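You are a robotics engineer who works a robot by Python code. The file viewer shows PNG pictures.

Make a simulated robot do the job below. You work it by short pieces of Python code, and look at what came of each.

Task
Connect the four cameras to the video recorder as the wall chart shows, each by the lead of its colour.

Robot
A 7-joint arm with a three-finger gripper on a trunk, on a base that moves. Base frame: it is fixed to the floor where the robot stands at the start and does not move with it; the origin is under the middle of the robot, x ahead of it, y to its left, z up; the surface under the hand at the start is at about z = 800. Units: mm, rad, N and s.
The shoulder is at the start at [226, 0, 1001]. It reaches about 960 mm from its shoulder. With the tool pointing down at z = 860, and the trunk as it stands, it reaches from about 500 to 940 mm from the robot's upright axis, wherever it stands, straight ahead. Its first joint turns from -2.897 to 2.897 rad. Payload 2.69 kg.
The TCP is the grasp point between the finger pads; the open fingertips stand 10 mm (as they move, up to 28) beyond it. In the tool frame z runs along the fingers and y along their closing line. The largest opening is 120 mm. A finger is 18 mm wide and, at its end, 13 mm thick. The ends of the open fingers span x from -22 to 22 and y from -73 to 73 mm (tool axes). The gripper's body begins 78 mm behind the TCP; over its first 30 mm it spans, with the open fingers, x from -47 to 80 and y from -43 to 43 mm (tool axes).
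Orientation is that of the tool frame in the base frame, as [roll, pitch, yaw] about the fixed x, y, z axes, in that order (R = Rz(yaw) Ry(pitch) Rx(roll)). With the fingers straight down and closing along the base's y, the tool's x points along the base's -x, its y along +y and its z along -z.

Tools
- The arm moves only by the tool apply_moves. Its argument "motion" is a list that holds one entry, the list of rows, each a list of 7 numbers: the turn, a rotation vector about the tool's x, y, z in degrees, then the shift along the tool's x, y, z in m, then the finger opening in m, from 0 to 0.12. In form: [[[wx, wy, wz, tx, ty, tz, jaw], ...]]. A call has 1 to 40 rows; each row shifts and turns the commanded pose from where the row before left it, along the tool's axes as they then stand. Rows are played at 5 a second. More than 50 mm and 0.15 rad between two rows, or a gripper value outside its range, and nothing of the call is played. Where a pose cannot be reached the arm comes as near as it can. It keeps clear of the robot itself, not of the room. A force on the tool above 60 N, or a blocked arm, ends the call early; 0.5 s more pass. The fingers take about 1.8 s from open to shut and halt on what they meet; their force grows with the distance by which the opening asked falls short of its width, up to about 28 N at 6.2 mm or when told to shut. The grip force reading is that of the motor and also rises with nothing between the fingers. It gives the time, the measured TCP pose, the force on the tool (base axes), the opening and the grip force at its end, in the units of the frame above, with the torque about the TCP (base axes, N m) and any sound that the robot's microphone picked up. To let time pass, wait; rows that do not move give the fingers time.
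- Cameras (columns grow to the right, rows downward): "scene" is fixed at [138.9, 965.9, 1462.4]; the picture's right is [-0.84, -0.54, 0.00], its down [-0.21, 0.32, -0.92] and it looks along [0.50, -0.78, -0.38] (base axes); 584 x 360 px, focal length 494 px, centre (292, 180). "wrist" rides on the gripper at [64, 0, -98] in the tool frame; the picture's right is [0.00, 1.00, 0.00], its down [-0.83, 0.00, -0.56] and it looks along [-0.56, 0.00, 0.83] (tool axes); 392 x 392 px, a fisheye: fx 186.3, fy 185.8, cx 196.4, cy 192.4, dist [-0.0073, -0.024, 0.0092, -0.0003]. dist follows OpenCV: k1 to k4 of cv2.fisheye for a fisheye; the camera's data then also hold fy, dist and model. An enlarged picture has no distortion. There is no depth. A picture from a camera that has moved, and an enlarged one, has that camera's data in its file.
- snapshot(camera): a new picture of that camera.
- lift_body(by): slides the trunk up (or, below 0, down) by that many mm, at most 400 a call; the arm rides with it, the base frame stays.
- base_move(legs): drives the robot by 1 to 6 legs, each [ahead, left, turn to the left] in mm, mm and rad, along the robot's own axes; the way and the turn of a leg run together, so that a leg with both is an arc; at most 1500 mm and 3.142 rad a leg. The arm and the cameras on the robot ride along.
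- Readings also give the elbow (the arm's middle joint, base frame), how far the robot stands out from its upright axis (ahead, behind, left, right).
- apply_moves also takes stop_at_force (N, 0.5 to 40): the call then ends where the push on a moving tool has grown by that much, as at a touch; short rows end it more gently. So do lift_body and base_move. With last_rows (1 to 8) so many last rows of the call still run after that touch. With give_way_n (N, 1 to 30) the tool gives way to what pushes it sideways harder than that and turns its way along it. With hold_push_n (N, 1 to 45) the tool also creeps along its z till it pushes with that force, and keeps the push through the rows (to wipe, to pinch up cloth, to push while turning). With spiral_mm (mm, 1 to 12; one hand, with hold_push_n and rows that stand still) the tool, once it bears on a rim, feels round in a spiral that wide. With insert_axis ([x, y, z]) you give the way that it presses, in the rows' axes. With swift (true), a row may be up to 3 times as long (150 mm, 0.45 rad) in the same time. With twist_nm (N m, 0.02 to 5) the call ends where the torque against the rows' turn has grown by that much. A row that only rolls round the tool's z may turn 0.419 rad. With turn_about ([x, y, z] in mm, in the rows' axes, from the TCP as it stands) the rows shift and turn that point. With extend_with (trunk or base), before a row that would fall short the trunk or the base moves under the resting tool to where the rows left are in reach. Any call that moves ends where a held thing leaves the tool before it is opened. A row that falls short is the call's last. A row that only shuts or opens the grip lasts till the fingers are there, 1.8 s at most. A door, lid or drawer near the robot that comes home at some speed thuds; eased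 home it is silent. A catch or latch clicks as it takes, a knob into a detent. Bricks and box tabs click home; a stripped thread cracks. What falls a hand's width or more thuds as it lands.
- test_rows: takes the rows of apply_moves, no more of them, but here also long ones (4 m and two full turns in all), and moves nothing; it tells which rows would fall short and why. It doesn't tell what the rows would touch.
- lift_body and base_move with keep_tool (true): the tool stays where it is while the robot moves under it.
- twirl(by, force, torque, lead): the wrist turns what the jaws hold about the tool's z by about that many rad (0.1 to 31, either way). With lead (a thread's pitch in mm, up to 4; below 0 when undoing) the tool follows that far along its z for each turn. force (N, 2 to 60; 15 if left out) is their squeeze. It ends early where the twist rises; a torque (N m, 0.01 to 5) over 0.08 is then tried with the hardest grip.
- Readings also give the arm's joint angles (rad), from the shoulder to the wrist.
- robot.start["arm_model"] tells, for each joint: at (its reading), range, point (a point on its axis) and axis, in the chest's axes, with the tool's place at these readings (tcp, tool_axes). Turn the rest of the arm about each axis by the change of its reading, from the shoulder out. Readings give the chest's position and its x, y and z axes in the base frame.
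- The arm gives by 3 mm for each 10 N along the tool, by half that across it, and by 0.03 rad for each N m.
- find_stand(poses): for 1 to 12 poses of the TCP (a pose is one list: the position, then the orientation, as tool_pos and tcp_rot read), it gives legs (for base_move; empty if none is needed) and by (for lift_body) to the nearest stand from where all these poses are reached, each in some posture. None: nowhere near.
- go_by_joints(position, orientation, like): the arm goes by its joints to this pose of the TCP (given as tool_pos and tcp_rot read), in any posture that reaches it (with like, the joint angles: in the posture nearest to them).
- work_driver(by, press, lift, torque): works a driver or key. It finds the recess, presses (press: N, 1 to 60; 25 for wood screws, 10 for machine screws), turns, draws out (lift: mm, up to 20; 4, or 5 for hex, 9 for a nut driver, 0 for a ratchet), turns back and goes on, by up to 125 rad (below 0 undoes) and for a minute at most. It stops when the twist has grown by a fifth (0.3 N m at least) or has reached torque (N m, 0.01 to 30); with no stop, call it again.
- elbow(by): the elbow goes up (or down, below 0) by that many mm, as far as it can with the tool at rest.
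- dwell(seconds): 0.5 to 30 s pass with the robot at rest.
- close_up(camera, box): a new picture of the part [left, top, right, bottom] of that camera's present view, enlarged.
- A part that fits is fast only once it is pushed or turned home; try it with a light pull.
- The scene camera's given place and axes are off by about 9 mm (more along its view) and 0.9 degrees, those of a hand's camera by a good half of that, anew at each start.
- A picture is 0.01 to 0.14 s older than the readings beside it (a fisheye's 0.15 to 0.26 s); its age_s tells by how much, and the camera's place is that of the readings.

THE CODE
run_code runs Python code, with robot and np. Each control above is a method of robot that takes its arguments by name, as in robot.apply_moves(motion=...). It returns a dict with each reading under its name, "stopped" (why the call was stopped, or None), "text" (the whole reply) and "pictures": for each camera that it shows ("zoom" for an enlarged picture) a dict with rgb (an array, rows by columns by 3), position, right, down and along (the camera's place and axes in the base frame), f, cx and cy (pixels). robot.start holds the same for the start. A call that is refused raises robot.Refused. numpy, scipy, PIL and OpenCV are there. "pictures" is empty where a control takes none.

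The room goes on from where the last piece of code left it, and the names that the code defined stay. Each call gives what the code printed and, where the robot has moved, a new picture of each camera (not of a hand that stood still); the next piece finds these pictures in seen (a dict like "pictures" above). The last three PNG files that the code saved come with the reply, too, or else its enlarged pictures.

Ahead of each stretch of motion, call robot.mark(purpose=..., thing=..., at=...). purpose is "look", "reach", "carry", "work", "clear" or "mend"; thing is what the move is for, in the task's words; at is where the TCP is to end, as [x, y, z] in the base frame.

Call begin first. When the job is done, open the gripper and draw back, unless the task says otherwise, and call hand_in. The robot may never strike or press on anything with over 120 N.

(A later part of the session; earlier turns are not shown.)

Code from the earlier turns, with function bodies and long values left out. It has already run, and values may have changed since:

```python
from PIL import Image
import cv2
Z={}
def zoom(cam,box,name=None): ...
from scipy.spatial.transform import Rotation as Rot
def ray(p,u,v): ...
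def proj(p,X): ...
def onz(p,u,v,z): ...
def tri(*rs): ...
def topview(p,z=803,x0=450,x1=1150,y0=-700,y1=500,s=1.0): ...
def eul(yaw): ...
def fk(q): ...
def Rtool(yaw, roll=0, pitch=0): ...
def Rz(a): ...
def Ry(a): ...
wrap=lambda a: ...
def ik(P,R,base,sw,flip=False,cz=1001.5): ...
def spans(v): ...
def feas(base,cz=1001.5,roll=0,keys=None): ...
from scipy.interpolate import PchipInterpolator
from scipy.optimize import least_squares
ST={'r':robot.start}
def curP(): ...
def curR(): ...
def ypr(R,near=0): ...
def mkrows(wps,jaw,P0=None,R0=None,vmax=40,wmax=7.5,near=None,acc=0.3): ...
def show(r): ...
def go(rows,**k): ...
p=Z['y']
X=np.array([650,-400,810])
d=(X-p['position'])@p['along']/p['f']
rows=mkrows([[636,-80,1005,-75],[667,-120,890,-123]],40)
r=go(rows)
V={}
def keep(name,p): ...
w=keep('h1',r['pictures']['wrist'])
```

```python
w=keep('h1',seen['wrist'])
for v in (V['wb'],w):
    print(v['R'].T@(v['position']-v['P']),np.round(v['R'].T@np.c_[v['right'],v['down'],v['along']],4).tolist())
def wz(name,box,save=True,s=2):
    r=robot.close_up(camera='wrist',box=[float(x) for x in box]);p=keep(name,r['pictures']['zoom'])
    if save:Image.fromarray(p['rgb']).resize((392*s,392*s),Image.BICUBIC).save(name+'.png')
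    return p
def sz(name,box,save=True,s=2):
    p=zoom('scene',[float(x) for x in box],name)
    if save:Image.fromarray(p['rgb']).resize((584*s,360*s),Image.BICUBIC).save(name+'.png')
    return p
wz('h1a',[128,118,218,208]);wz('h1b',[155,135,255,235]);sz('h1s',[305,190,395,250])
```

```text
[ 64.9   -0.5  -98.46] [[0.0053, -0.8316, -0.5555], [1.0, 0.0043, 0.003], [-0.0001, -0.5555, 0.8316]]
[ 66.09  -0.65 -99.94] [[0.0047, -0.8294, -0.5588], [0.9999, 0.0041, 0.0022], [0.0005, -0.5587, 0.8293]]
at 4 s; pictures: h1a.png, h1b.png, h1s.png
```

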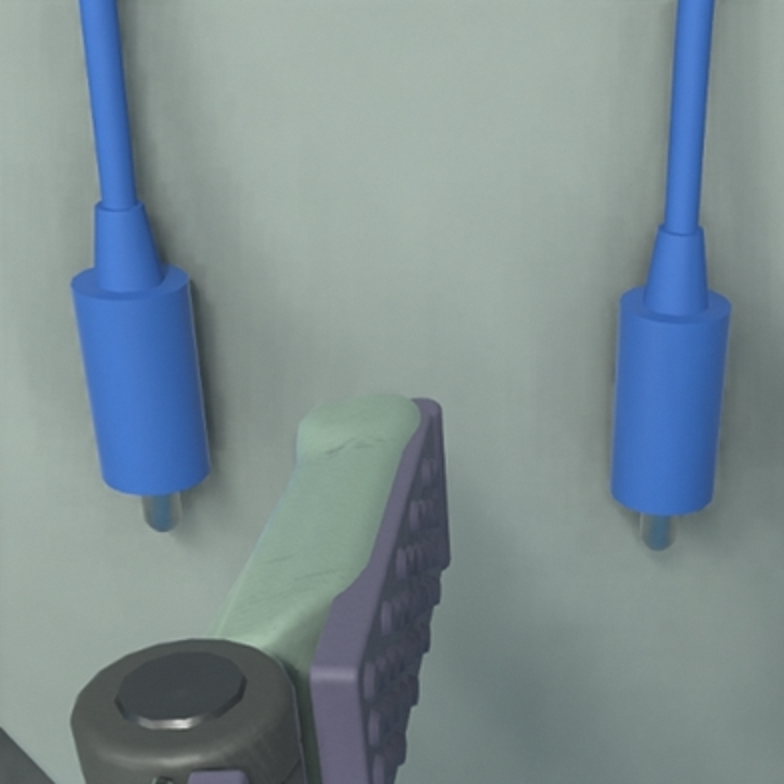

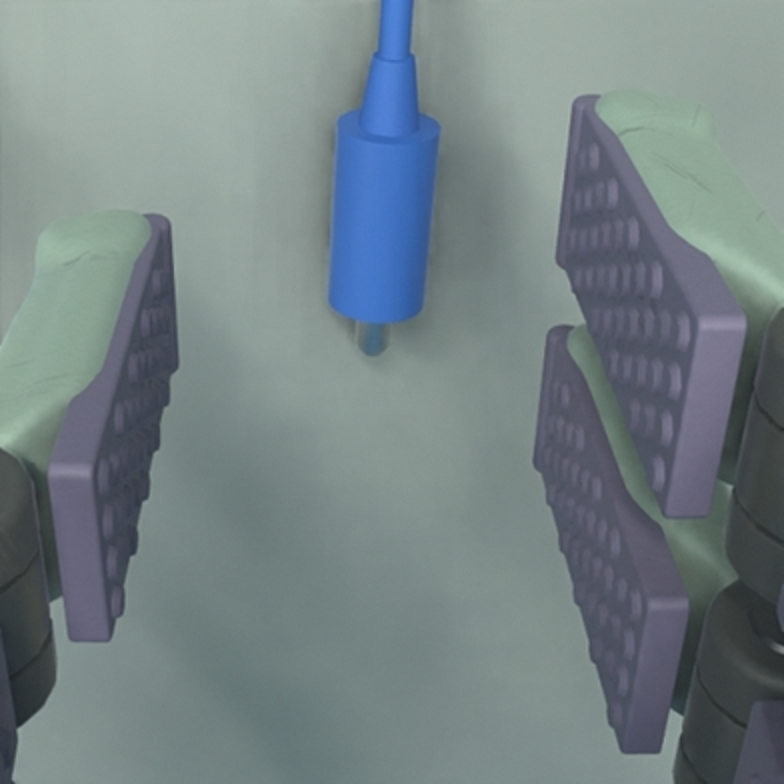

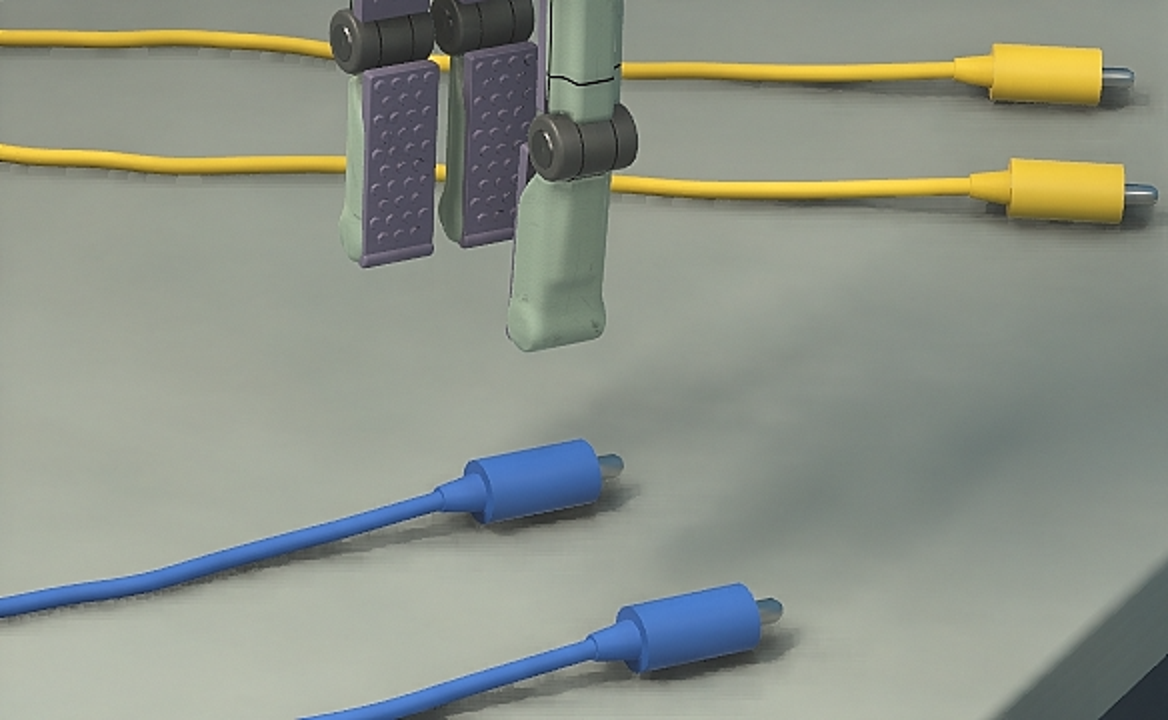

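```python
from scipy.spatial import ConvexHull
from scipy.ndimage import map_coordinates,gaussian_filter
def projN(p,X):
    D=np.atleast_2d(X)-p['position'];x,y,z=D@p['right'],D@p['down'],D@p['along']
    if p.get('model')=='fisheye':
        r=np.hypot(x,y);t=np.arctan2(r,z);k=p['dist'];td=t*(1+k[0]*t**2+k[1]*t**4+k[2]*t**6+k[3]*t**8)
        return np.c_[p['cx']+p['f']*td*x/r,p['cy']+p['fy']*td*y/r]
    return np.c_[p['cx']+p['f']*x/z,p['cy']+p['f']*y/z]
def camR(p):
    U,_,Vt=np.linalg.svd(np.c_[p['right'],p['down'],p['along']]);return U@Vt
def adj(p,d):
    R=camR(p);Rn=R@Rot.from_rotvec(d[3:6]).as_matrix()
    return dict(p,position=p['position']+R@d[:3],right=Rn[:,0],down=Rn[:,1],along=Rn[:,2])
def score(rgb,col):
    a=rgb.astype(float);R,G,B=a[...,0],a[...,1],a[...,2]
    return {'b':B-R,'y':(R+G)/2-B,'g':G-(R+B)/2,'r':R-(G+B)/2}[col]
def dirv(yaw,el=0):
    y,e=np.radians([yaw,el]);return np.array([np.cos(y)*np.cos(e),np.sin(y)*np.cos(e),np.sin(e)])
def circ(C,d,r,n=48):
    a=np.cross(d,[0,0,1.]);a/=np.linalg.norm(a);b=np.cross(a,d);t=np.arange(n)*2*np.pi/n
    return C+r*(np.outer(np.cos(t),a)+np.outer(np.sin(t),b))
def hull(p,C1,r1,C2,r2):
    d=(C1-C2)/np.linalg.norm(C1-C2);uv=projN(p,np.r_[circ(C1,d,r1),circ(C2,d,r2)]);return ConvexHull(uv)
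def sdist(h,pts):return (pts@h.equations[:,:2].T+h.equations[:,2]).max(1)
def edges(p,col,F,d,r,L,w=2.0):
    """edge points of the plug body near its predicted outline; w search width mm"""
    s=gaussian_filter(score(p['rgb'],col),0.7);h=hull(p,F,r,F-L*d,r);k=p['f']/((F-p['position'])@p['along'])
    vs=h.points[h.vertices];vs=np.r_[vs,vs[:1]];ls=np.r_[0,np.cumsum(np.linalg.norm(np.diff(vs,axis=0),axis=1))]
    t=np.linspace(0,ls[-1],90,endpoint=False);f=lambda t:np.c_[np.interp(t%ls[-1],ls,vs[:,0]),np.interp(t%ls[-1],ls,vs[:,1])]
    P=f(t);Tn=f(t+.5)-f(t-.5);Tn/=np.linalg.norm(Tn,axis=1)[:,None];N=np.c_[Tn[:,1],-Tn[:,0]]
    ok=(sdist(hull(p,F-L*d,5,F-(L+14)*d,4),P)>0)&(sdist(hull(p,F+10*d,3.3,F,3.3),P)>0)
    out=[];st=[];o=np.arange(-w*k,w*k,.25)
    for a,n in zip(P[ok],N[ok]):
        q=a+o[:,None]*n
        if q.min()<1 or q[:,0].max()>s.shape[1]-1 or q[:,1].max()>s.shape[0]-1:continue
        v=map_coordinates(s,[q[:,1]-.5,q[:,0]-.5],order=1);g=-np.gradient(gaussian_filter(v,2));i=g.argmax()
        if 1<i<len(o)-2:out.append(q[i]);st.append(g[i])
    out=np.array(out);st=np.array(st);return out[st>0.4*np.median(st)]
def fitplug(p,col,F,yaw,r=7.5,L=28,free=False,ws=(4,2,1)):
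    x=np.array([F[0],F[1],yaw,r,L],float);z=F[2]
    for w in ws:
        E=edges(p,col,np.r_[x[:2],z],dirv(x[2]),x[3],x[4],w)
        def res(v):
            v=v if free else np.r_[v,r,L]
            C=np.r_[v[:2],z];return sdist(hull(p,C,v[3],C-v[4]*dirv(v[2]),v[3]),E)
        s=least_squares(res,x if free else x[:3],loss='soft_l1',f_scale=.5,diff_step=None);x[:len(s.x)]=s.x
    return x,E,np.sqrt(np.mean(s.fun**2))
EB={}
for nm,p,uv in [('b2 wb',V['wb'],(137,258)),('b1 wb',V['wb'],(205,130)),('b2 h1a',V['h1a'],(331,249)),('b1 h1a',V['h1a'],(78,238)),('b2 s',Z['b'],(255,153)),('b1 s',Z['b'],(362,250))]:
    x,E,e=fitplug(p,'b',onz(p,*uv,807.5),-123,free=True);EB[nm]=(p,E);print(nm,x,len(E),e)
print(V['h1a']['position'],V['h1b']['position'],V['h1']['position'])
wz('h1c',[222,235,282,295]);wz('h1d',[330,120,392,260])
```

```text
b2 wb [ 654.98 -140.86 -124.81    7.19   27.47] 74 0.14575818317504818
b1 wb [ 596.63 -100.3  -124.71    7.22   27.55] 73 0.1489020431590254
b2 h1a [ 658.01 -148.75 -125.15    7.14   27.19] 72 0.10646136034271539
b1 h1a [ 600.71 -108.47 -125.03    7.17   27.21] 72 0.14629867832160223
b2 s [ 660.71 -143.67 -125.51    7.38   28.03] 72 0.16471080091032797
b1 s [ 600.97 -101.89 -125.5     7.34   28.08] 72 0.11098255992409949
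[702.3 -64.9 990. ] [702.3 -64.9 990. ] [702.3 -64.9 990. ]
at 4 s; pictures: h1c.png, h1d.png
```

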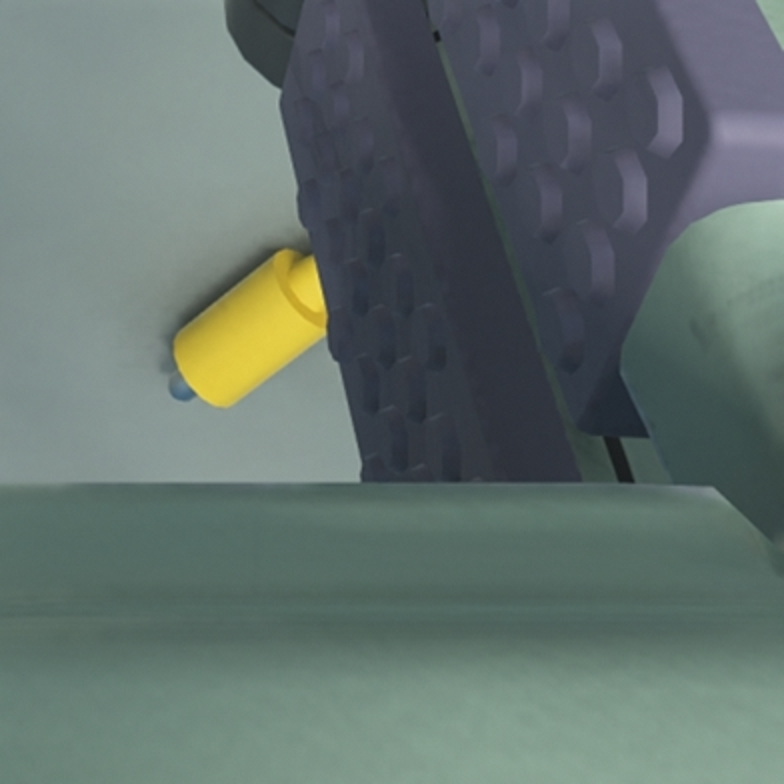

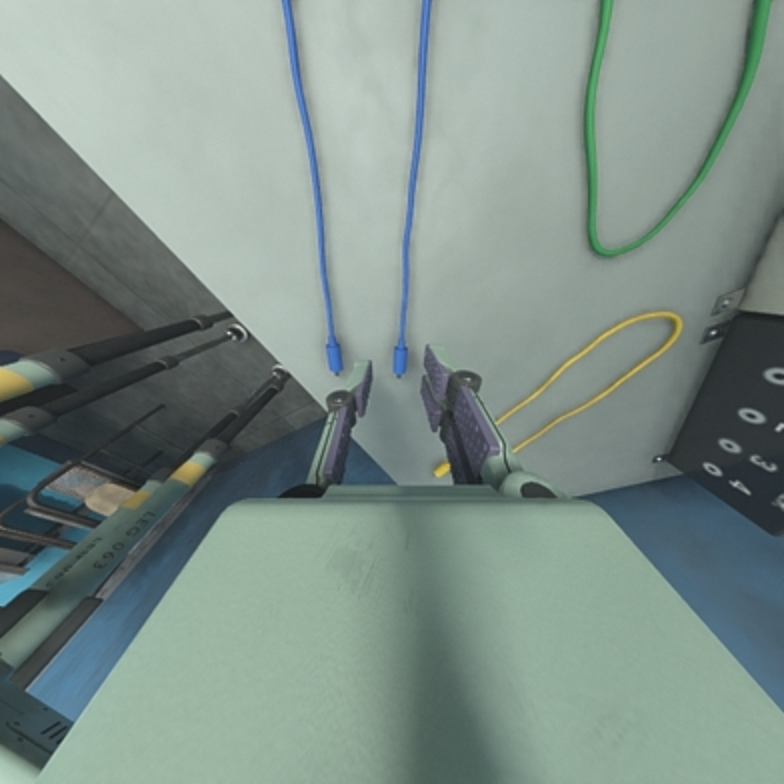

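```python
for nm,p,uv in [('y2 wy',V['wy'],(142,197)),('y1 wy',V['wy'],(213,149)),('y2 h1c',V['h1c'],(101,188)),('y2 s',Z['y'],(416,156)),('y1 s',Z['y'],(433,248))]:
    x,E,e=fitplug(p,'y',onz(p,*uv,807.5),-150,free=True);EB[nm]=(p,E);print(nm,x,len(E),e)
for nm,p,uv,c,yw in [('g1 w',V['wrg'],(106,236),'g',86),('g2 w',V['wrg'],(132,170),'g',86),('g1 s',Z['rg'],(277,102),'g',86),('g2 s',Z['rg'],(403,163),'g',86),('r1 w',V['wrg'],(183,194),'r',-20),('r1 s',Z['rg'],(275,194),'r',-20),('r2 s',Z['rg'],(92,254),'r',-20)]:
    x,E,e=fitplug(p,c,onz(p,*uv,807.5),yw,free=True);EB[nm]=(p,E);print(nm,x,len(E),e)
OBS=[]
for n,s,w in [('GATE',(278,257),(291.5,170)),('FUEL',(331,230.5),(232,167.5)),('YARD',(381,205.5),(172,165)),('CASH',(429,182),(112,162.5)),('screwL',(259,333),(327,129)),('screwR',(465,224),(91,118)),('screwRec',(492,210),(58,117))]:
    OBS+=[(n,Z['cam'],s),(n,V['wcam'],w)]
OBS+=[('1',Z['rec'],(287,248)),('2',Z['rec'],(336,223.5)),('3',Z['rec'],(383.5,200.5)),('4',Z['rec'],(429,178)),('1',V['wrec'],(319,129)),('4',V['wrec'],(176,124))]
OBS+=[(n,V['h1d'],(u/2,v/2)) for n,u,v in [('1',780,375),('2',752,416),('3',729.5,446),('4',712.5,469),('screwR',727,301),('screwRec',714,333)]]
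# pad corners: (x, side, top?, opening, picture, uv)
PAD=[(x,s,t,40.3,V['h1b'],(u/2,v/2)) for x,s,t,u,v in [(22,1,0,572,99),(4,1,0,556,263),(22,1,1,697,319),(4,1,1,663,515),(-4,1,0,546,329),(-22,1,0,533,467),(-4,1,1,648,600),(-22,1,1,620,752),(9,-1,0,172,217),(-9,-1,0,178,369),(9,-1,1,92,467),(-9,-1,1,110,640)]]
PAD+=[(x,s,t,119.8,V['wfing0'],(u,v)) for x,s,t,u,v in [(22,1,0,101,50),(4,1,0,79,119),(22,1,1,253,177),(4,1,1,195,254),(-4,1,0,67,151),(-22,1,0,51,208),(-4,1,1,189,297),(-22,1,1,150,355)]]
PADS=[(x,s,t,40.3,Z['h1s'],(u/2,v/2),V['h1']) for x,s,t,u,v in [(22,1,0,366,268),(4,1,0,434,253),(22,1,1,371,74),(4,1,1,439,62),(-4,1,0,465,248),(-4,1,1,472,55),(-22,1,1,538,44)]]
PADS+=[(x,s,t,119.8,Z['fing0'],(u,v),V['wb']) for x,s,t,u,v in [(-9,-1,0,406,194),(9,-1,0,463,204),(-9,-1,1,419,35),(9,-1,1,476,44)]]
def padpt(x,s,t,w,g):
    zt=10 if w>100 else g[0]
    return np.array([x,s*(w/2+g[2]+(g[3] if t else 0)),zt-(g[1] if t else 0)])
def bundle():
    pl=sorted({k.split()[0] for k in EB});pn=sorted({o[0] for o in OBS})
    key=lambda p:tuple(p['position'])
    vs=sorted({key(p) for p,_ in EB.values() if 'P' in p}|{key(o[1]) for o in OBS if 'P' in o[1]})
    x0=[np.zeros(12),[7.3,28,807.5],[28,48,0,0],np.zeros(12*len(vs))]
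    for k in pl:x0.append(PL0[k])
    for k in pn:x0.append(tri(*[ray(o[1],*o[2]) for o in OBS if o[0]==k])[0])
    x0=np.concatenate(x0)
    def un(x):
        i=19+12*len(vs);return x[:6],x[6:12],x[12:15],x[15:19],dict(zip(vs,x[19:i].reshape(-1,12))),dict(zip(pl,x[i:i+3*len(pl)].reshape(-1,3))),dict(zip(pn,x[i+3*len(pl):].reshape(-1,3)))
    def res(x):
        dw,ds,(r,L,z),g,dv,P,Q=un(x)
        A=lambda p:adj(p,dw+dv[key(p)][:6]) if 'P' in p else adj(p,ds)
        def tool(v,X):
            e=dv[key(v)][6:];return v['P']+e[:3]+v['R']@(X+np.cross(e[3:],X))
        o=[dw/[3,3,4,.006,.006,.006],ds/[6,6,9,.01,.01,.01],[(z-r-800)/3,(g[0]-27.7)/1,g[2]/.7,g[3]/1]]
        o+=[d/np.array([.5]*3+[.001]*3+[.6]*3+[.002]*3) for d in dv.values()]
        for k,(p,E) in EB.items():
            v=P[k.split()[0]];C=np.r_[v[:2],z];o.append(sdist(hull(A(p),C,r,C-L*dirv(v[2]),r),E)/1.0)
        for n,p,uv in OBS:o.append((projN(A(p),Q[n])[0]-uv)/.6)
        for x_,s,t,w,p,uv in PAD:o.append((projN(A(p),tool(p,padpt(x_,s,t,w,g)))[0]-uv)/2)
        for x_,s,t,w,p,uv,v in PADS:o.append((projN(A(p),tool(v,padpt(x_,s,t,w,g)))[0]-uv)/1.5)
        return np.concatenate(o)
    s=least_squares(res,x0,loss='soft_l1',f_scale=1.5,x_scale='jac',max_nfev=25)
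    sd=np.sqrt(np.diag(np.linalg.pinv(s.jac.T@s.jac)))
    o=un(s.x);print('cost',s.cost,'max',abs(s.fun).max());print('dw',o[0][:3],o[0][3:]*1e3,'sd',sd[:3],sd[3:6]*1e3);print('ds',o[1][:3],o[1][3:]*1e3);print('plug',o[2],sd[12:15],'pad',o[3],sd[15:19])
    for k,v in o[4].items():print(np.array(k),v[:3],v[3:6]*1e3,v[6:9],v[9:]*1e3)
    for k,v in {**o[5],**o[6]}.items():print(k,v)
    return o
PL0={'b2':[657,-144,-125],'b1':[599,-103,-125],'y2':[640,-408,-152],'y1':[608,-346,-152],'g1':[950,172,86],'g2':[878,178,86],'r1':[902,224,-20],'r2':[930,290,-20]}
import time;t=time.time();B=bundle();print(time.time()-t)
```

```text
y2 wy [ 640.11 -411.48 -153.54    7.09   27.53] 73 0.11727924434252439
y1 wy [ 608.49 -347.59 -153.32    7.1    27.51] 73 0.0760746811458437
y2 h1c [ 611.46 -349.28 -154.15    7.07   23.5 ] 65 0.2943776202007928
y2 s [ 644.69 -414.68 -154.81    7.38   28.13] 73 0.1912983273235509
y1 s [ 612.61 -350.21 -154.81    7.4    28.07] 73 0.19002722069367264
g1 w [942.85 170.41  84.16   7.11  24.56] 72 0.07135206840967204
g2 w [872.05 176.9   84.87   7.1   24.34] 72 0.038108277896955214
g1 s [957.77 168.37  84.48   7.38  28.29] 73 0.09766002605118558
g2 s [884.91 175.71  84.34   7.39  28.23] 72 0.11121508400028893
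r1 w [895.78 221.1  -21.94   7.12  27.22] 72 0.027824157632154123
r1 s [909.79 219.94 -22.45   7.34  29.  ] 70 0.16340040274038234
r2 s [937.57 286.79 -22.17   7.4   28.71] 71 0.16689298477076878
cost 1837.966830097893 max 135.8872518763492
dw [-2.49 -1.28 -0.92] [-12.65   6.2   -2.27] sd [1.43 2.53 2.43] [2.65 5.25 4.01]
ds [-0.66 -0.29  8.44] [-1.39 -0.27 -5.83]
plug [  7.26  90.45 807.97] [0.04 1.85 1.85] pad [24.98 43.93 -0.48  2.49] [1.65 0.64 0.29 0.29]
[ 508.7   -5.8 1212.3] [0.34 2.22 1.85] [ 1.22 -4.86  2.96] [ 4.92  1.22 -0.88] [  2.11   1.62 -17.76]
[702.3 -64.9 990. ] [ -5.04 -20.1   -5.51] [-135.89   27.3   -12.76] [4.41 5.   0.55] [ -0.97 -45.14   3.79]
b1 [ 591.88 -116.34 -125.42]
b2 [ 652.36 -157.39 -123.14]
g1 [953.41 170.71  84.59]
g2 [881.52 177.3   84.63]
r1 [905.67 221.6  -21.97]
r2 [933.05 287.91 -21.93]
y1 [ 614.65 -348.99 -153.99]
y2 [ 588.95 -436.95 -156.76]
1 [ 970.32 -320.66  846.13]
2 [ 996.93 -423.8   823.94]
3 [1042.23 -564.08  786.76]
4 [ 964.32 -493.79  842.66]
CASH [ 977.95 -220.8   844.45]
FUEL [ 984.61 -109.32  844.87]
GATE [987.7  -53.46 845.14]
YARD [ 981.77 -165.37  844.42]
screwL [979.92 -20.73 802.5 ]
screwR [ 967.22 -253.2   799.75]
screwRec [ 962.8  -283.87  801.74]
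12.842989921569824
at 4 s; pictures: none, as the robot has not moved
```

```python
del EB['y2 h1c']
p=V['h1c'];x,E,e=fitplug(p,'y',[611.46,-349.28,807.5],-154,7.1,27.3,ws=(1,));E=E[E[:,0]<150];EB['y1 h1c']=(p,E);print(x,e)
for nm,F in [('g1 w',[942.8,171.9,807.5]),('g2 w',[872.2,178.4,807.5])]:
    x,E,e=fitplug(V['wrg'],'g',F,84.5,7.1,27.4,free=True,ws=(2.2,1.5,1));EB[nm]=(V['wrg'],E);print(nm,x,e)
B=bundle()
```

```text
[ 611.42 -349.32 -154.03    7.1    27.3 ] 0.39294530514981546
g1 w [942.81 170.44  84.31   7.07  24.51] 0.0709496393109788
g2 w [872.05 176.93  84.84   7.08  24.49] 0.03799128531569961
cost 119.42845751598311 max 10.135326692333518
dw [-3.14 -0.11 -6.21] [-3.21  2.99 -2.22] sd [0.92 0.69 0.87] [0.96 1.96 2.56]
ds [ 1.4   0.69 -0.84] [-0.87  2.18 -8.47]
plug [  7.36  28.09 807.19] [0.02 0.11 0.96] pad [27.48 46.61  0.39  1.77] [0.79 0.35 0.2  0.21]
[ 508.7   -5.8 1212.3] [-0.76  0.59  0.35] [ 0.47 -1.04  1.6 ] [0.28 0.34 0.38] [ 1.51  0.99 -1.68]
[702.3 -64.9 990. ] [-1.66 -0.67 -1.06] [-0.05  2.57 -2.16] [1.06 1.35 0.09] [ 0.07 -1.83 -1.05]
b1 [ 596.15 -104.85 -124.68]
b2 [ 655.61 -146.07 -124.77]
g1 [948.07 170.63  84.74]
g2 [876.12 177.19  84.7 ]
r1 [900.22 221.94 -22.07]
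r2 [927.32 288.91 -21.89]
y1 [ 608.57 -355.14 -153.75]
y2 [ 640.9  -419.83 -153.67]
1 [ 965.3  -324.53  845.27]
2 [ 959.17 -374.23  848.31]
3 [1027.26 -552.07  794.18]
4 [ 957.92 -496.22  843.25]
CASH [ 972.5  -222.74  844.58]
FUEL [ 979.52 -110.96  844.57]
GATE [982.74 -54.87 844.67]
YARD [ 976.51 -167.19  844.33]
screwL [974.78 -22.01 801.77]
screwR [ 961.29 -254.83  800.45]
screwRec [ 956.97 -285.82  802.31]
at 4 s; pictures: none, as the robot has not moved
```

```python
def overlay(p,name,polys=(),pts=(),s=2,crop=None):
    im=np.array(Image.fromarray(p['rgb']).resize((p['rgb'].shape[1]*s,p['rgb'].shape[0]*s),Image.BICUBIC))
    for q in polys:cv2.polylines(im,[np.round((q*s-.5)*16).astype(np.int32)],True,(255,0,255),1,cv2.LINE_AA,4)
    for q in pts:cv2.circle(im,tuple(int(v) for v in np.round((np.array(q)*s-.5)*16)),24,(255,0,0),-1,cv2.LINE_AA,4)
    if crop:im=im[crop[1]*s:crop[3]*s,crop[0]*s:crop[2]*s]
    Image.fromarray(im).save(name+'.png')
overlay(V['wrg'],'o1',pts=np.r_[EB['g1 w'][1],EB['g2 w'][1]],s=6,crop=(50,140,220,260))
# camera in tool frame from pads alone
def toolcam(p,c):
    R=np.array([[0,-0.8305,-0.557],[1,0,0],[0,-0.557,0.8305]])@Rot.from_rotvec(c[3:6]).as_matrix()
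    return dict(p,position=np.array(c[:3]),right=R[:,0],down=R[:,1],along=R[:,2])
def res(x):
    return np.concatenate([projN(toolcam(p,x[:6]),padpt(x_,s,t,w,x[6:]))[0]-uv for x_,s,t,w,p,uv in PAD])
s=least_squares(res,[64,0,-98,0,0,0,28,47,0,0]);print(s.x[:3],s.x[3:6]*1e3,s.x[6:]);print(s.fun.reshape(-1,2).T)
print(np.sqrt(np.diag(np.linalg.pinv(s.jac.T@s.jac))))
for v in (V['wb'],V['h1']):
    a=adj(v,B[0]);print(v['R'].T@(a['position']-v['P']),Rot.from_matrix(camR(toolcam(v,np.zeros(6))).T@v['R'].T@camR(a)).as_rotvec()*1e3)
overlay(V['h1b'],'o2',pts=[projN(toolcam(p,s.x[:6]),padpt(x_,s_,t,w,s.x[6:]))[0] for x_,s_,t,w,p,uv in PAD if w<100])
```

```text
[  69.13   -4.77 -103.39] [-5.18  0.92 -0.35] [29.16 45.94  0.24  2.  ]
[[ 0.02 -0.73  0.31 -0.37  0.76  0.07  0.29  0.72 -0.74  1.14 -0.59  0.38 -0.02 -1.01 -1.78  7.35  1.87 -0.57 -5.1  -1.95]
 [-0.58 -0.71  0.19  2.47 -0.85 -2.62 -1.23 -0.31  0.61 -1.36  0.44  1.43  1.35  3.84 -5.37  5.38  0.18  0.52 -4.5   1.88]]
[0.34 0.33 0.56 0.   0.   0.   0.21 0.32 0.13 0.13]
[  68.42   -3.65 -103.57] [-1.35  6.03 -6.51]
[  69.63   -3.8  -105.02] [-5.34  5.17 -6.37]
at 4 s; pictures: o1.png, o2.png
```

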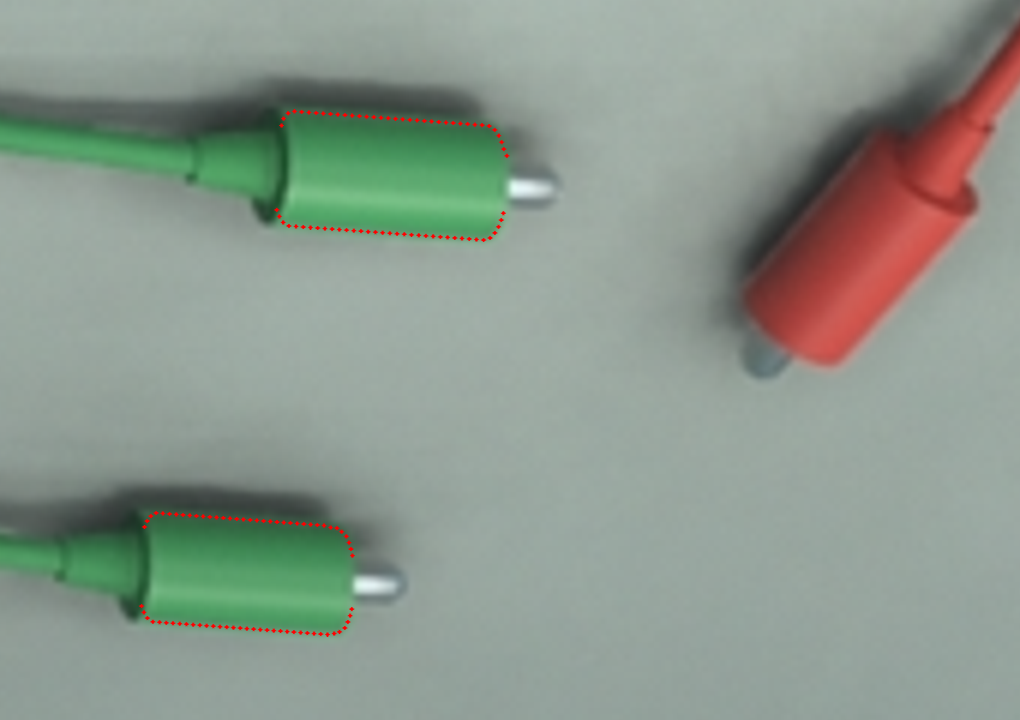

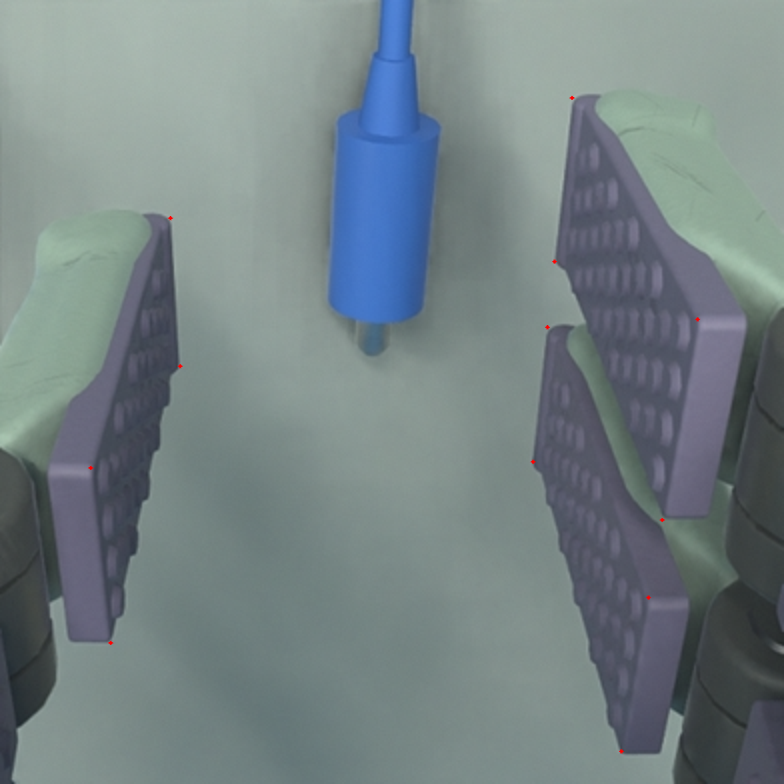

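```python
CT=np.array([69.1,-4.7,-103.6,-0.005,0.001,-0.002]) # wrist camera in the tool frame
DS=B[1].copy()
def wcam(p,c=None):
    t=toolcam(p,CT if c is None else c);R=p['R']
    return dict(p,position=p['P']+R@t['position'],right=R@t['right'],down=R@t['down'],along=R@t['along'])
x,E,e=fitplug(wcam(V['h1a']),'b',[655.6,-146,807.3],-124.7,free=True,ws=(3,2,1));print(x,e)
FT=np.array([-23.0,0,23.8])
def tcp_for(F,yaw,roll=0,pitch=-3,ft=None):
    return np.r_[np.array(F,float)-Rtool(yaw,roll,pitch)@(FT if ft is None else ft),yaw,roll,pitch]
g=tcp_for([x[0],x[1],807.3],x[2]);print(g)
robot.mark(purpose='reach',thing='blue lead, plug for CASH',at=g[:3].round().tolist())
r=go(mkrows([g+[0,0,22,0,0,0],g],32,vmax=20))
wz('g1',[150,150,260,260]);sz('g1s',[315,205,375,245])
```

```text
[ 654.78 -146.32 -125.28    7.31   27.84] 0.09139367490211023
[ 668.76 -126.55  829.86 -125.28    0.     -3.  ]
t 6.0 P [669.6, -125.5, 829.7] ypr [-125.39    0.15   -3.15] F [0.1, -0.2, 0.4] T [-0.03, -0.03, 0.0] w 32.4 0.7 
  q [1.227, 1.824, -1.581, 1.927, -1.354, 1.527, -0.264] el [376.5, -316.6, 1088.6] stop None
   ["joints allow a turn about the tool's z of: [3.316, -2.618]"]
at 6 s; pictures: scene, wrist, g1.png, g1s.png
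```

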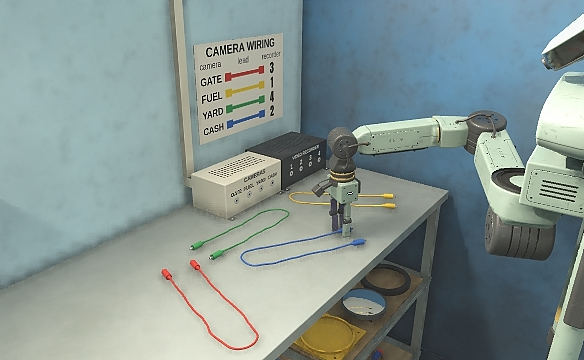

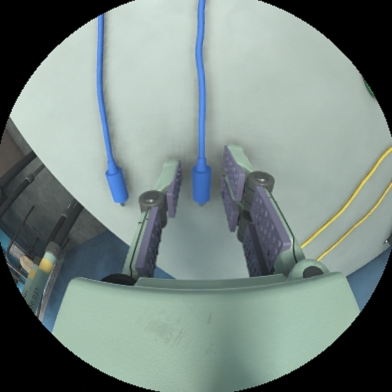

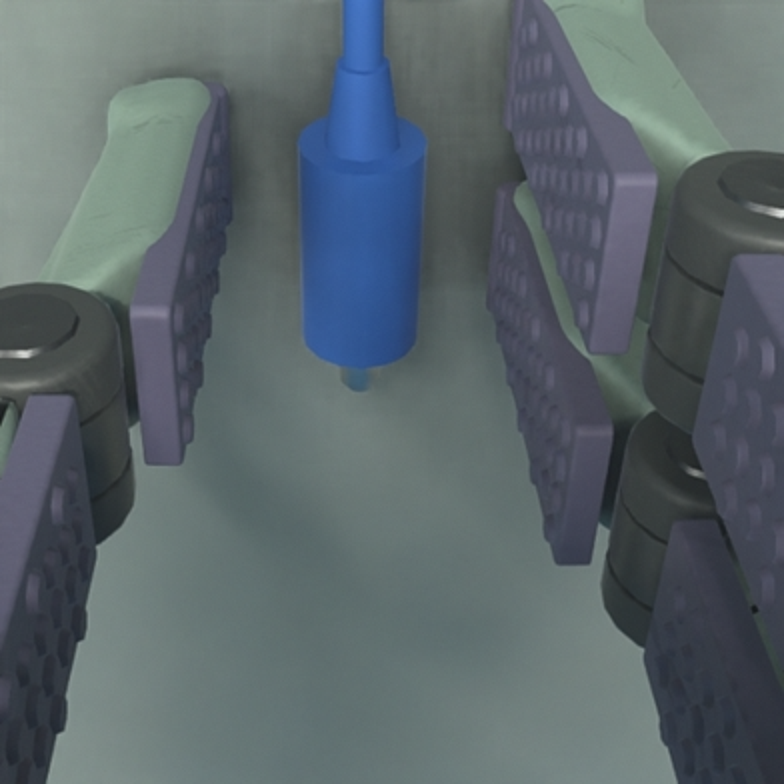

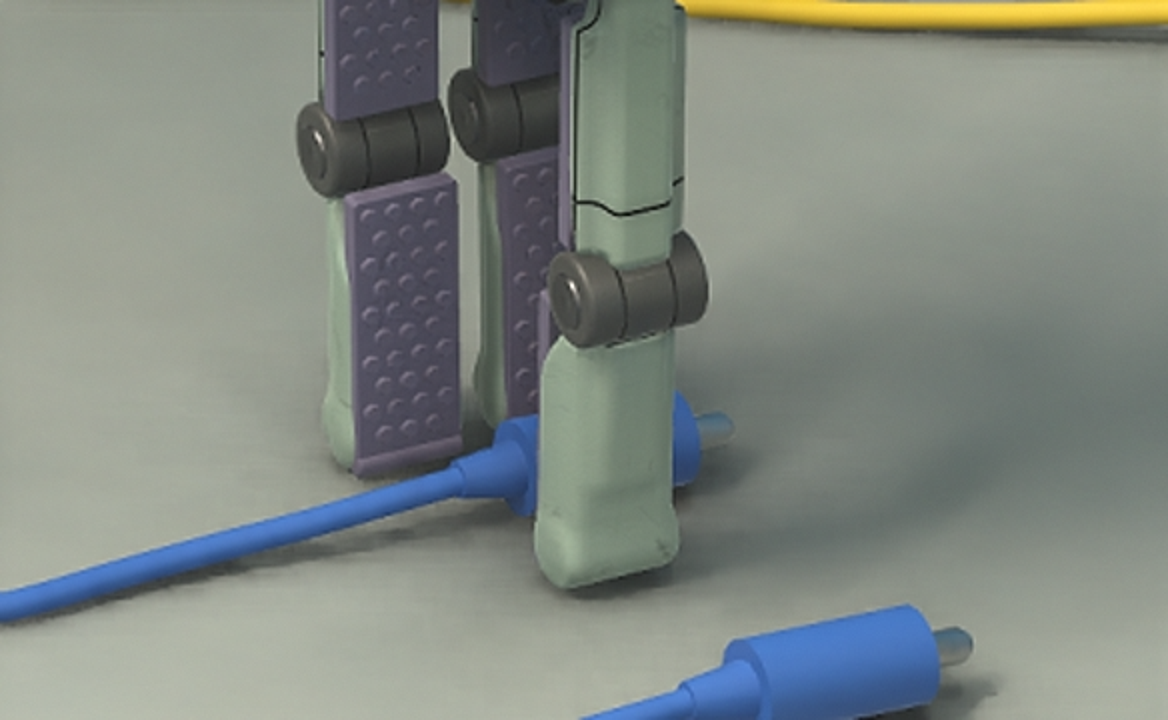

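```python
RP,LP=7.35,28.0
def score(rgb,col):
    a=rgb.astype(float);R,G,B=a[...,0],a[...,1],a[...,2]
    return {'b':B-R,'y':(R+G)/2-B,'g':G-(R+B)/2,'r':R-(G+B)/2}[col]
def fit5(p,col,F,yaw,el=0,ws=(2.5,1.5,1),zs=3.0,es=3.0):
    x=np.r_[F,yaw,el].astype(float);x0=x.copy()
    for w in ws:
        E=edges(p,col,x[:3],dirv(*x[3:]),RP,LP,w)
        res=lambda v:np.r_[sdist(hull(p,v[:3],RP,v[:3]-LP*dirv(*v[3:]),RP),E),(v[2]-x0[2])/zs*.5,(v[4]-x0[4])/es*.5]
        s=least_squares(res,x,loss='soft_l1',f_scale=.5);x=s.x
    return x,E,np.sqrt(np.mean(s.fun**2))
p=wcam(V['g1'])
x,E,e=fitplug(p,'b',[655,-146,807.3],-125,free=True,ws=(3,2,1));print(x,e,p['R'].T@(np.r_[x[:2],807.3]-p['P']))
x,E,e=fit5(p,'b',[x[0],x[1],807.3],-125);print(x,e,p['R'].T@(x[:3]-p['P']))
v=V['g1'];print(v['R'].T@(v['position']-v['P']),Rot.from_matrix(camR(toolcam(v,np.zeros(6))).T@v['R'].T@camR(v)).as_rotvec()*1e3)
ps=adj(Z['g1s'],DS)
pts=[projN(ps,p['P']+p['R']@np.array([a,16.2,28]))[0] for a in (22,4,-4)]+[projN(ps,p['P']+p['R']@np.array([a,-29,28]))[0] for a in (9,-9)]
F=np.r_[B[5]['b2'][:2],807.2];h=hull(ps,F,RP,F-28*dirv(-125),RP)
overlay(ps,'o1',[h.points[h.vertices]],pts)
```

```text
[ 655.62 -144.85 -124.92    7.31   27.87] 0.12311107981040909 [-22.6   -0.25  23.68]
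[ 655.33 -145.3   806.61 -124.93    0.08] 0.12680319647236363 [-23.1   -0.23  24.4 ]
[ 62.57  -0.3  -99.29] [-0.51  2.14 -2.79]
at 6 s; pictures: o1.png
```

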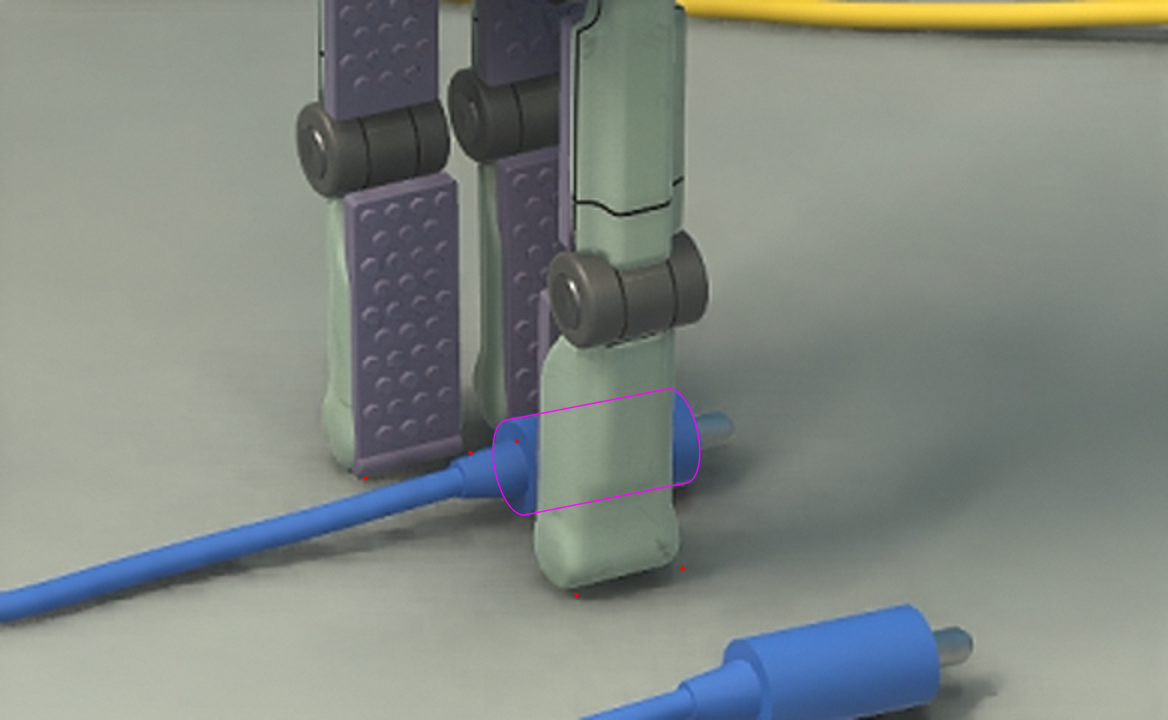

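```python
r=go([[0,0,0,0,0,0,0.0]])
wz('c1',[160,145,245,230]);sz('c1s',[315,205,375,245])
p=wcam(V['c1'])
x,E,e=fit5(p,'b',p['P']+p['R']@FT,-125);print(x,e,p['R'].T@(x[:3]-p['P']))
print(V['c1']['position'],V['g1']['position'])
```

```text
t 7.0 P [669.6, -125.5, 829.6] ypr [-125.39    0.15   -3.15] F [0.0, -0.3, 0.2] T [0.0, 0.01, 0.0] w 14.8 27.8 
  q [1.227, 1.824, -1.581, 1.927, -1.354, 1.527, -0.264] el [376.5, -316.6, 1088.6] stop None
   ['mean force: [-0.15, -0.01, 0.13]', "joints allow a turn about the tool's z of: [3.316, -2.618]"]
[ 653.93 -146.99  805.95 -127.22    7.26] 1.201848843461444 [-25.26  -0.39  25.07]
[708.5 -69.8 925.4] [708.5 -69.8 925.4]
at 7 s; pictures: scene, wrist, c1.png, c1s.png
```

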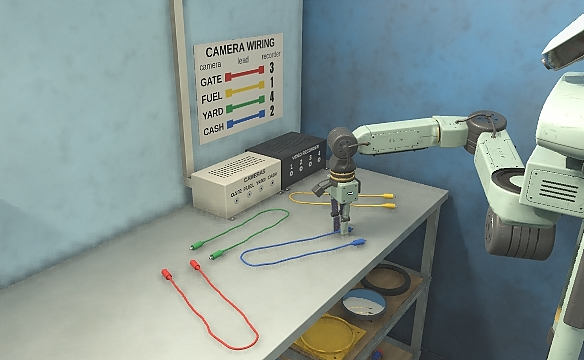

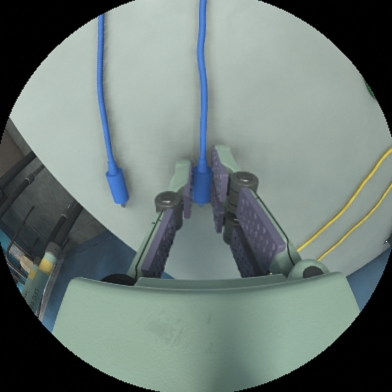

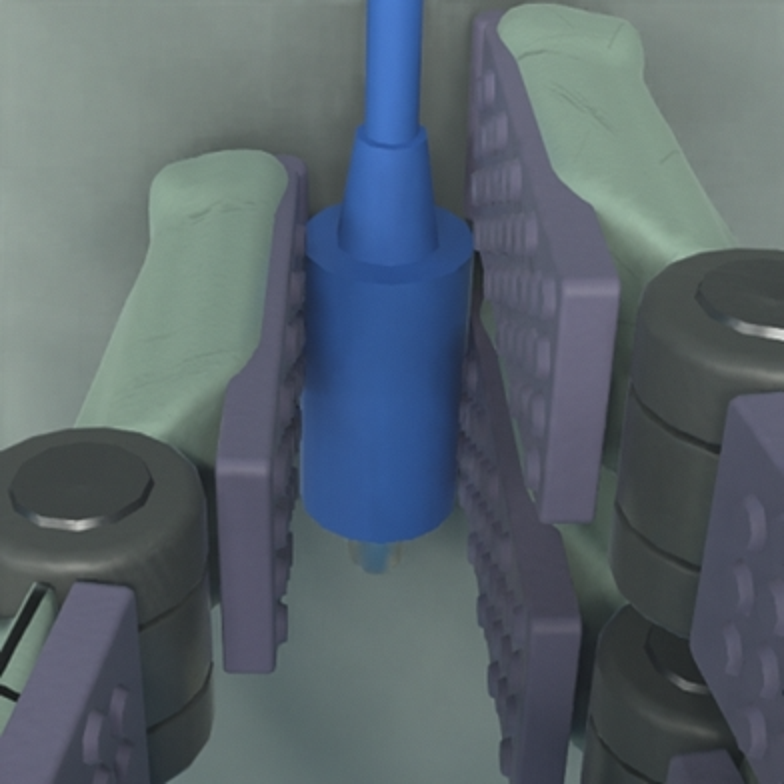

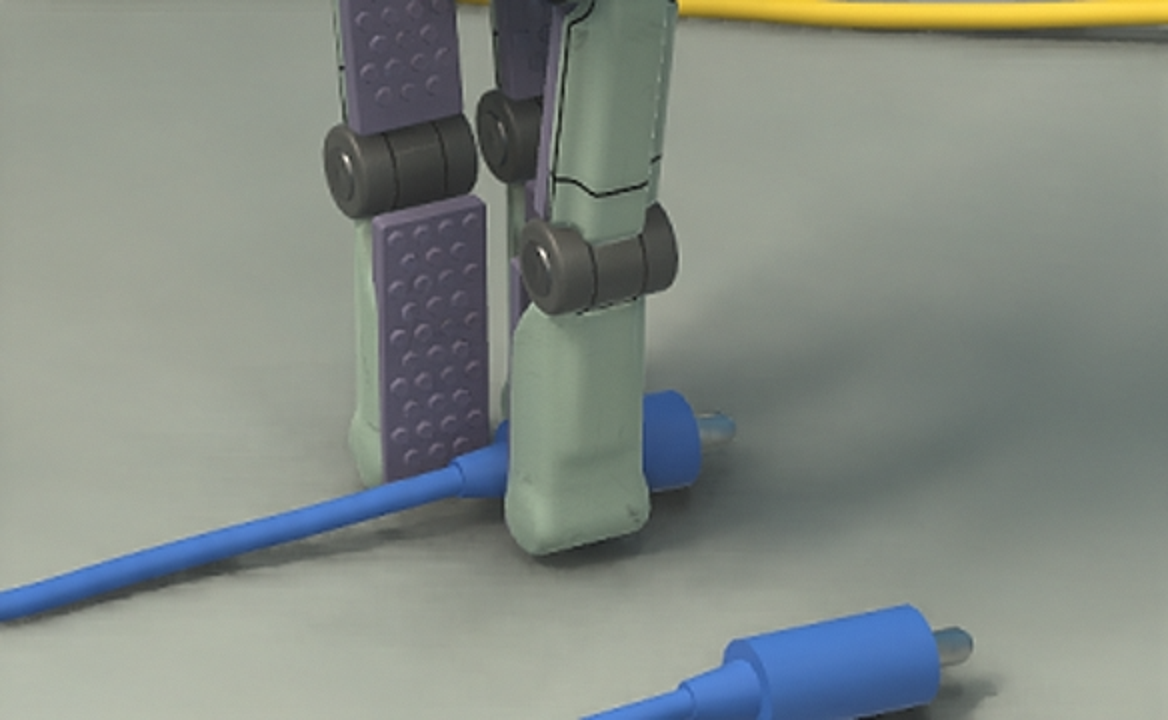

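```python
robot.mark(purpose='carry',thing='blue lead, plug for CASH',at=[935,-220,867])
rows=mkrows([[680,-124,868,-112,0,-3],[805,-103,880,-3.5,0,-3]],0)
print(len(rows),robot.test_rows(motion=[rows])['text'])
r=go(rows)
r=show(robot.base_move(legs=[[85,-115,0]]));print(r['robot x, y, heading'],r['stands out'])
wz('p1',[130,130,290,290]);sz('p1s',[235,160,305,210])
```

```text
19 every row is in reach
t 11.2 P [804.5, -104.0, 880.1] ypr [-3.69  0.15 -2.58] F [-0.1, -1.0, -1.0] T [-0.03, 0.03, 0.0] w 15.2 27.7 
  q [0.911, 1.737, -1.464, 1.44, -1.445, 1.66, -2.534] el [471.4, -254.8, 1060.7] stop None
   ["joints allow a turn about the tool's z of: [5.585, -0.349]"]
t 13.0 P [889.6, -217.1, 879.2] ypr [-3.58  0.03 -2.58] F [0.4, 0.0, 0.0] T [0.01, -0.02, 0.01] w 15.2 28.1 
  q [0.911, 1.737, -1.464, 1.44, -1.445, 1.66, -2.532] el [557.8, -373.5, 1065.7] stop None
[85.6, -114.4, 0.0] [848.0, 306.0, 306.0, 326.0]
at 13 s; pictures: scene, wrist, p1.png, p1s.png
```

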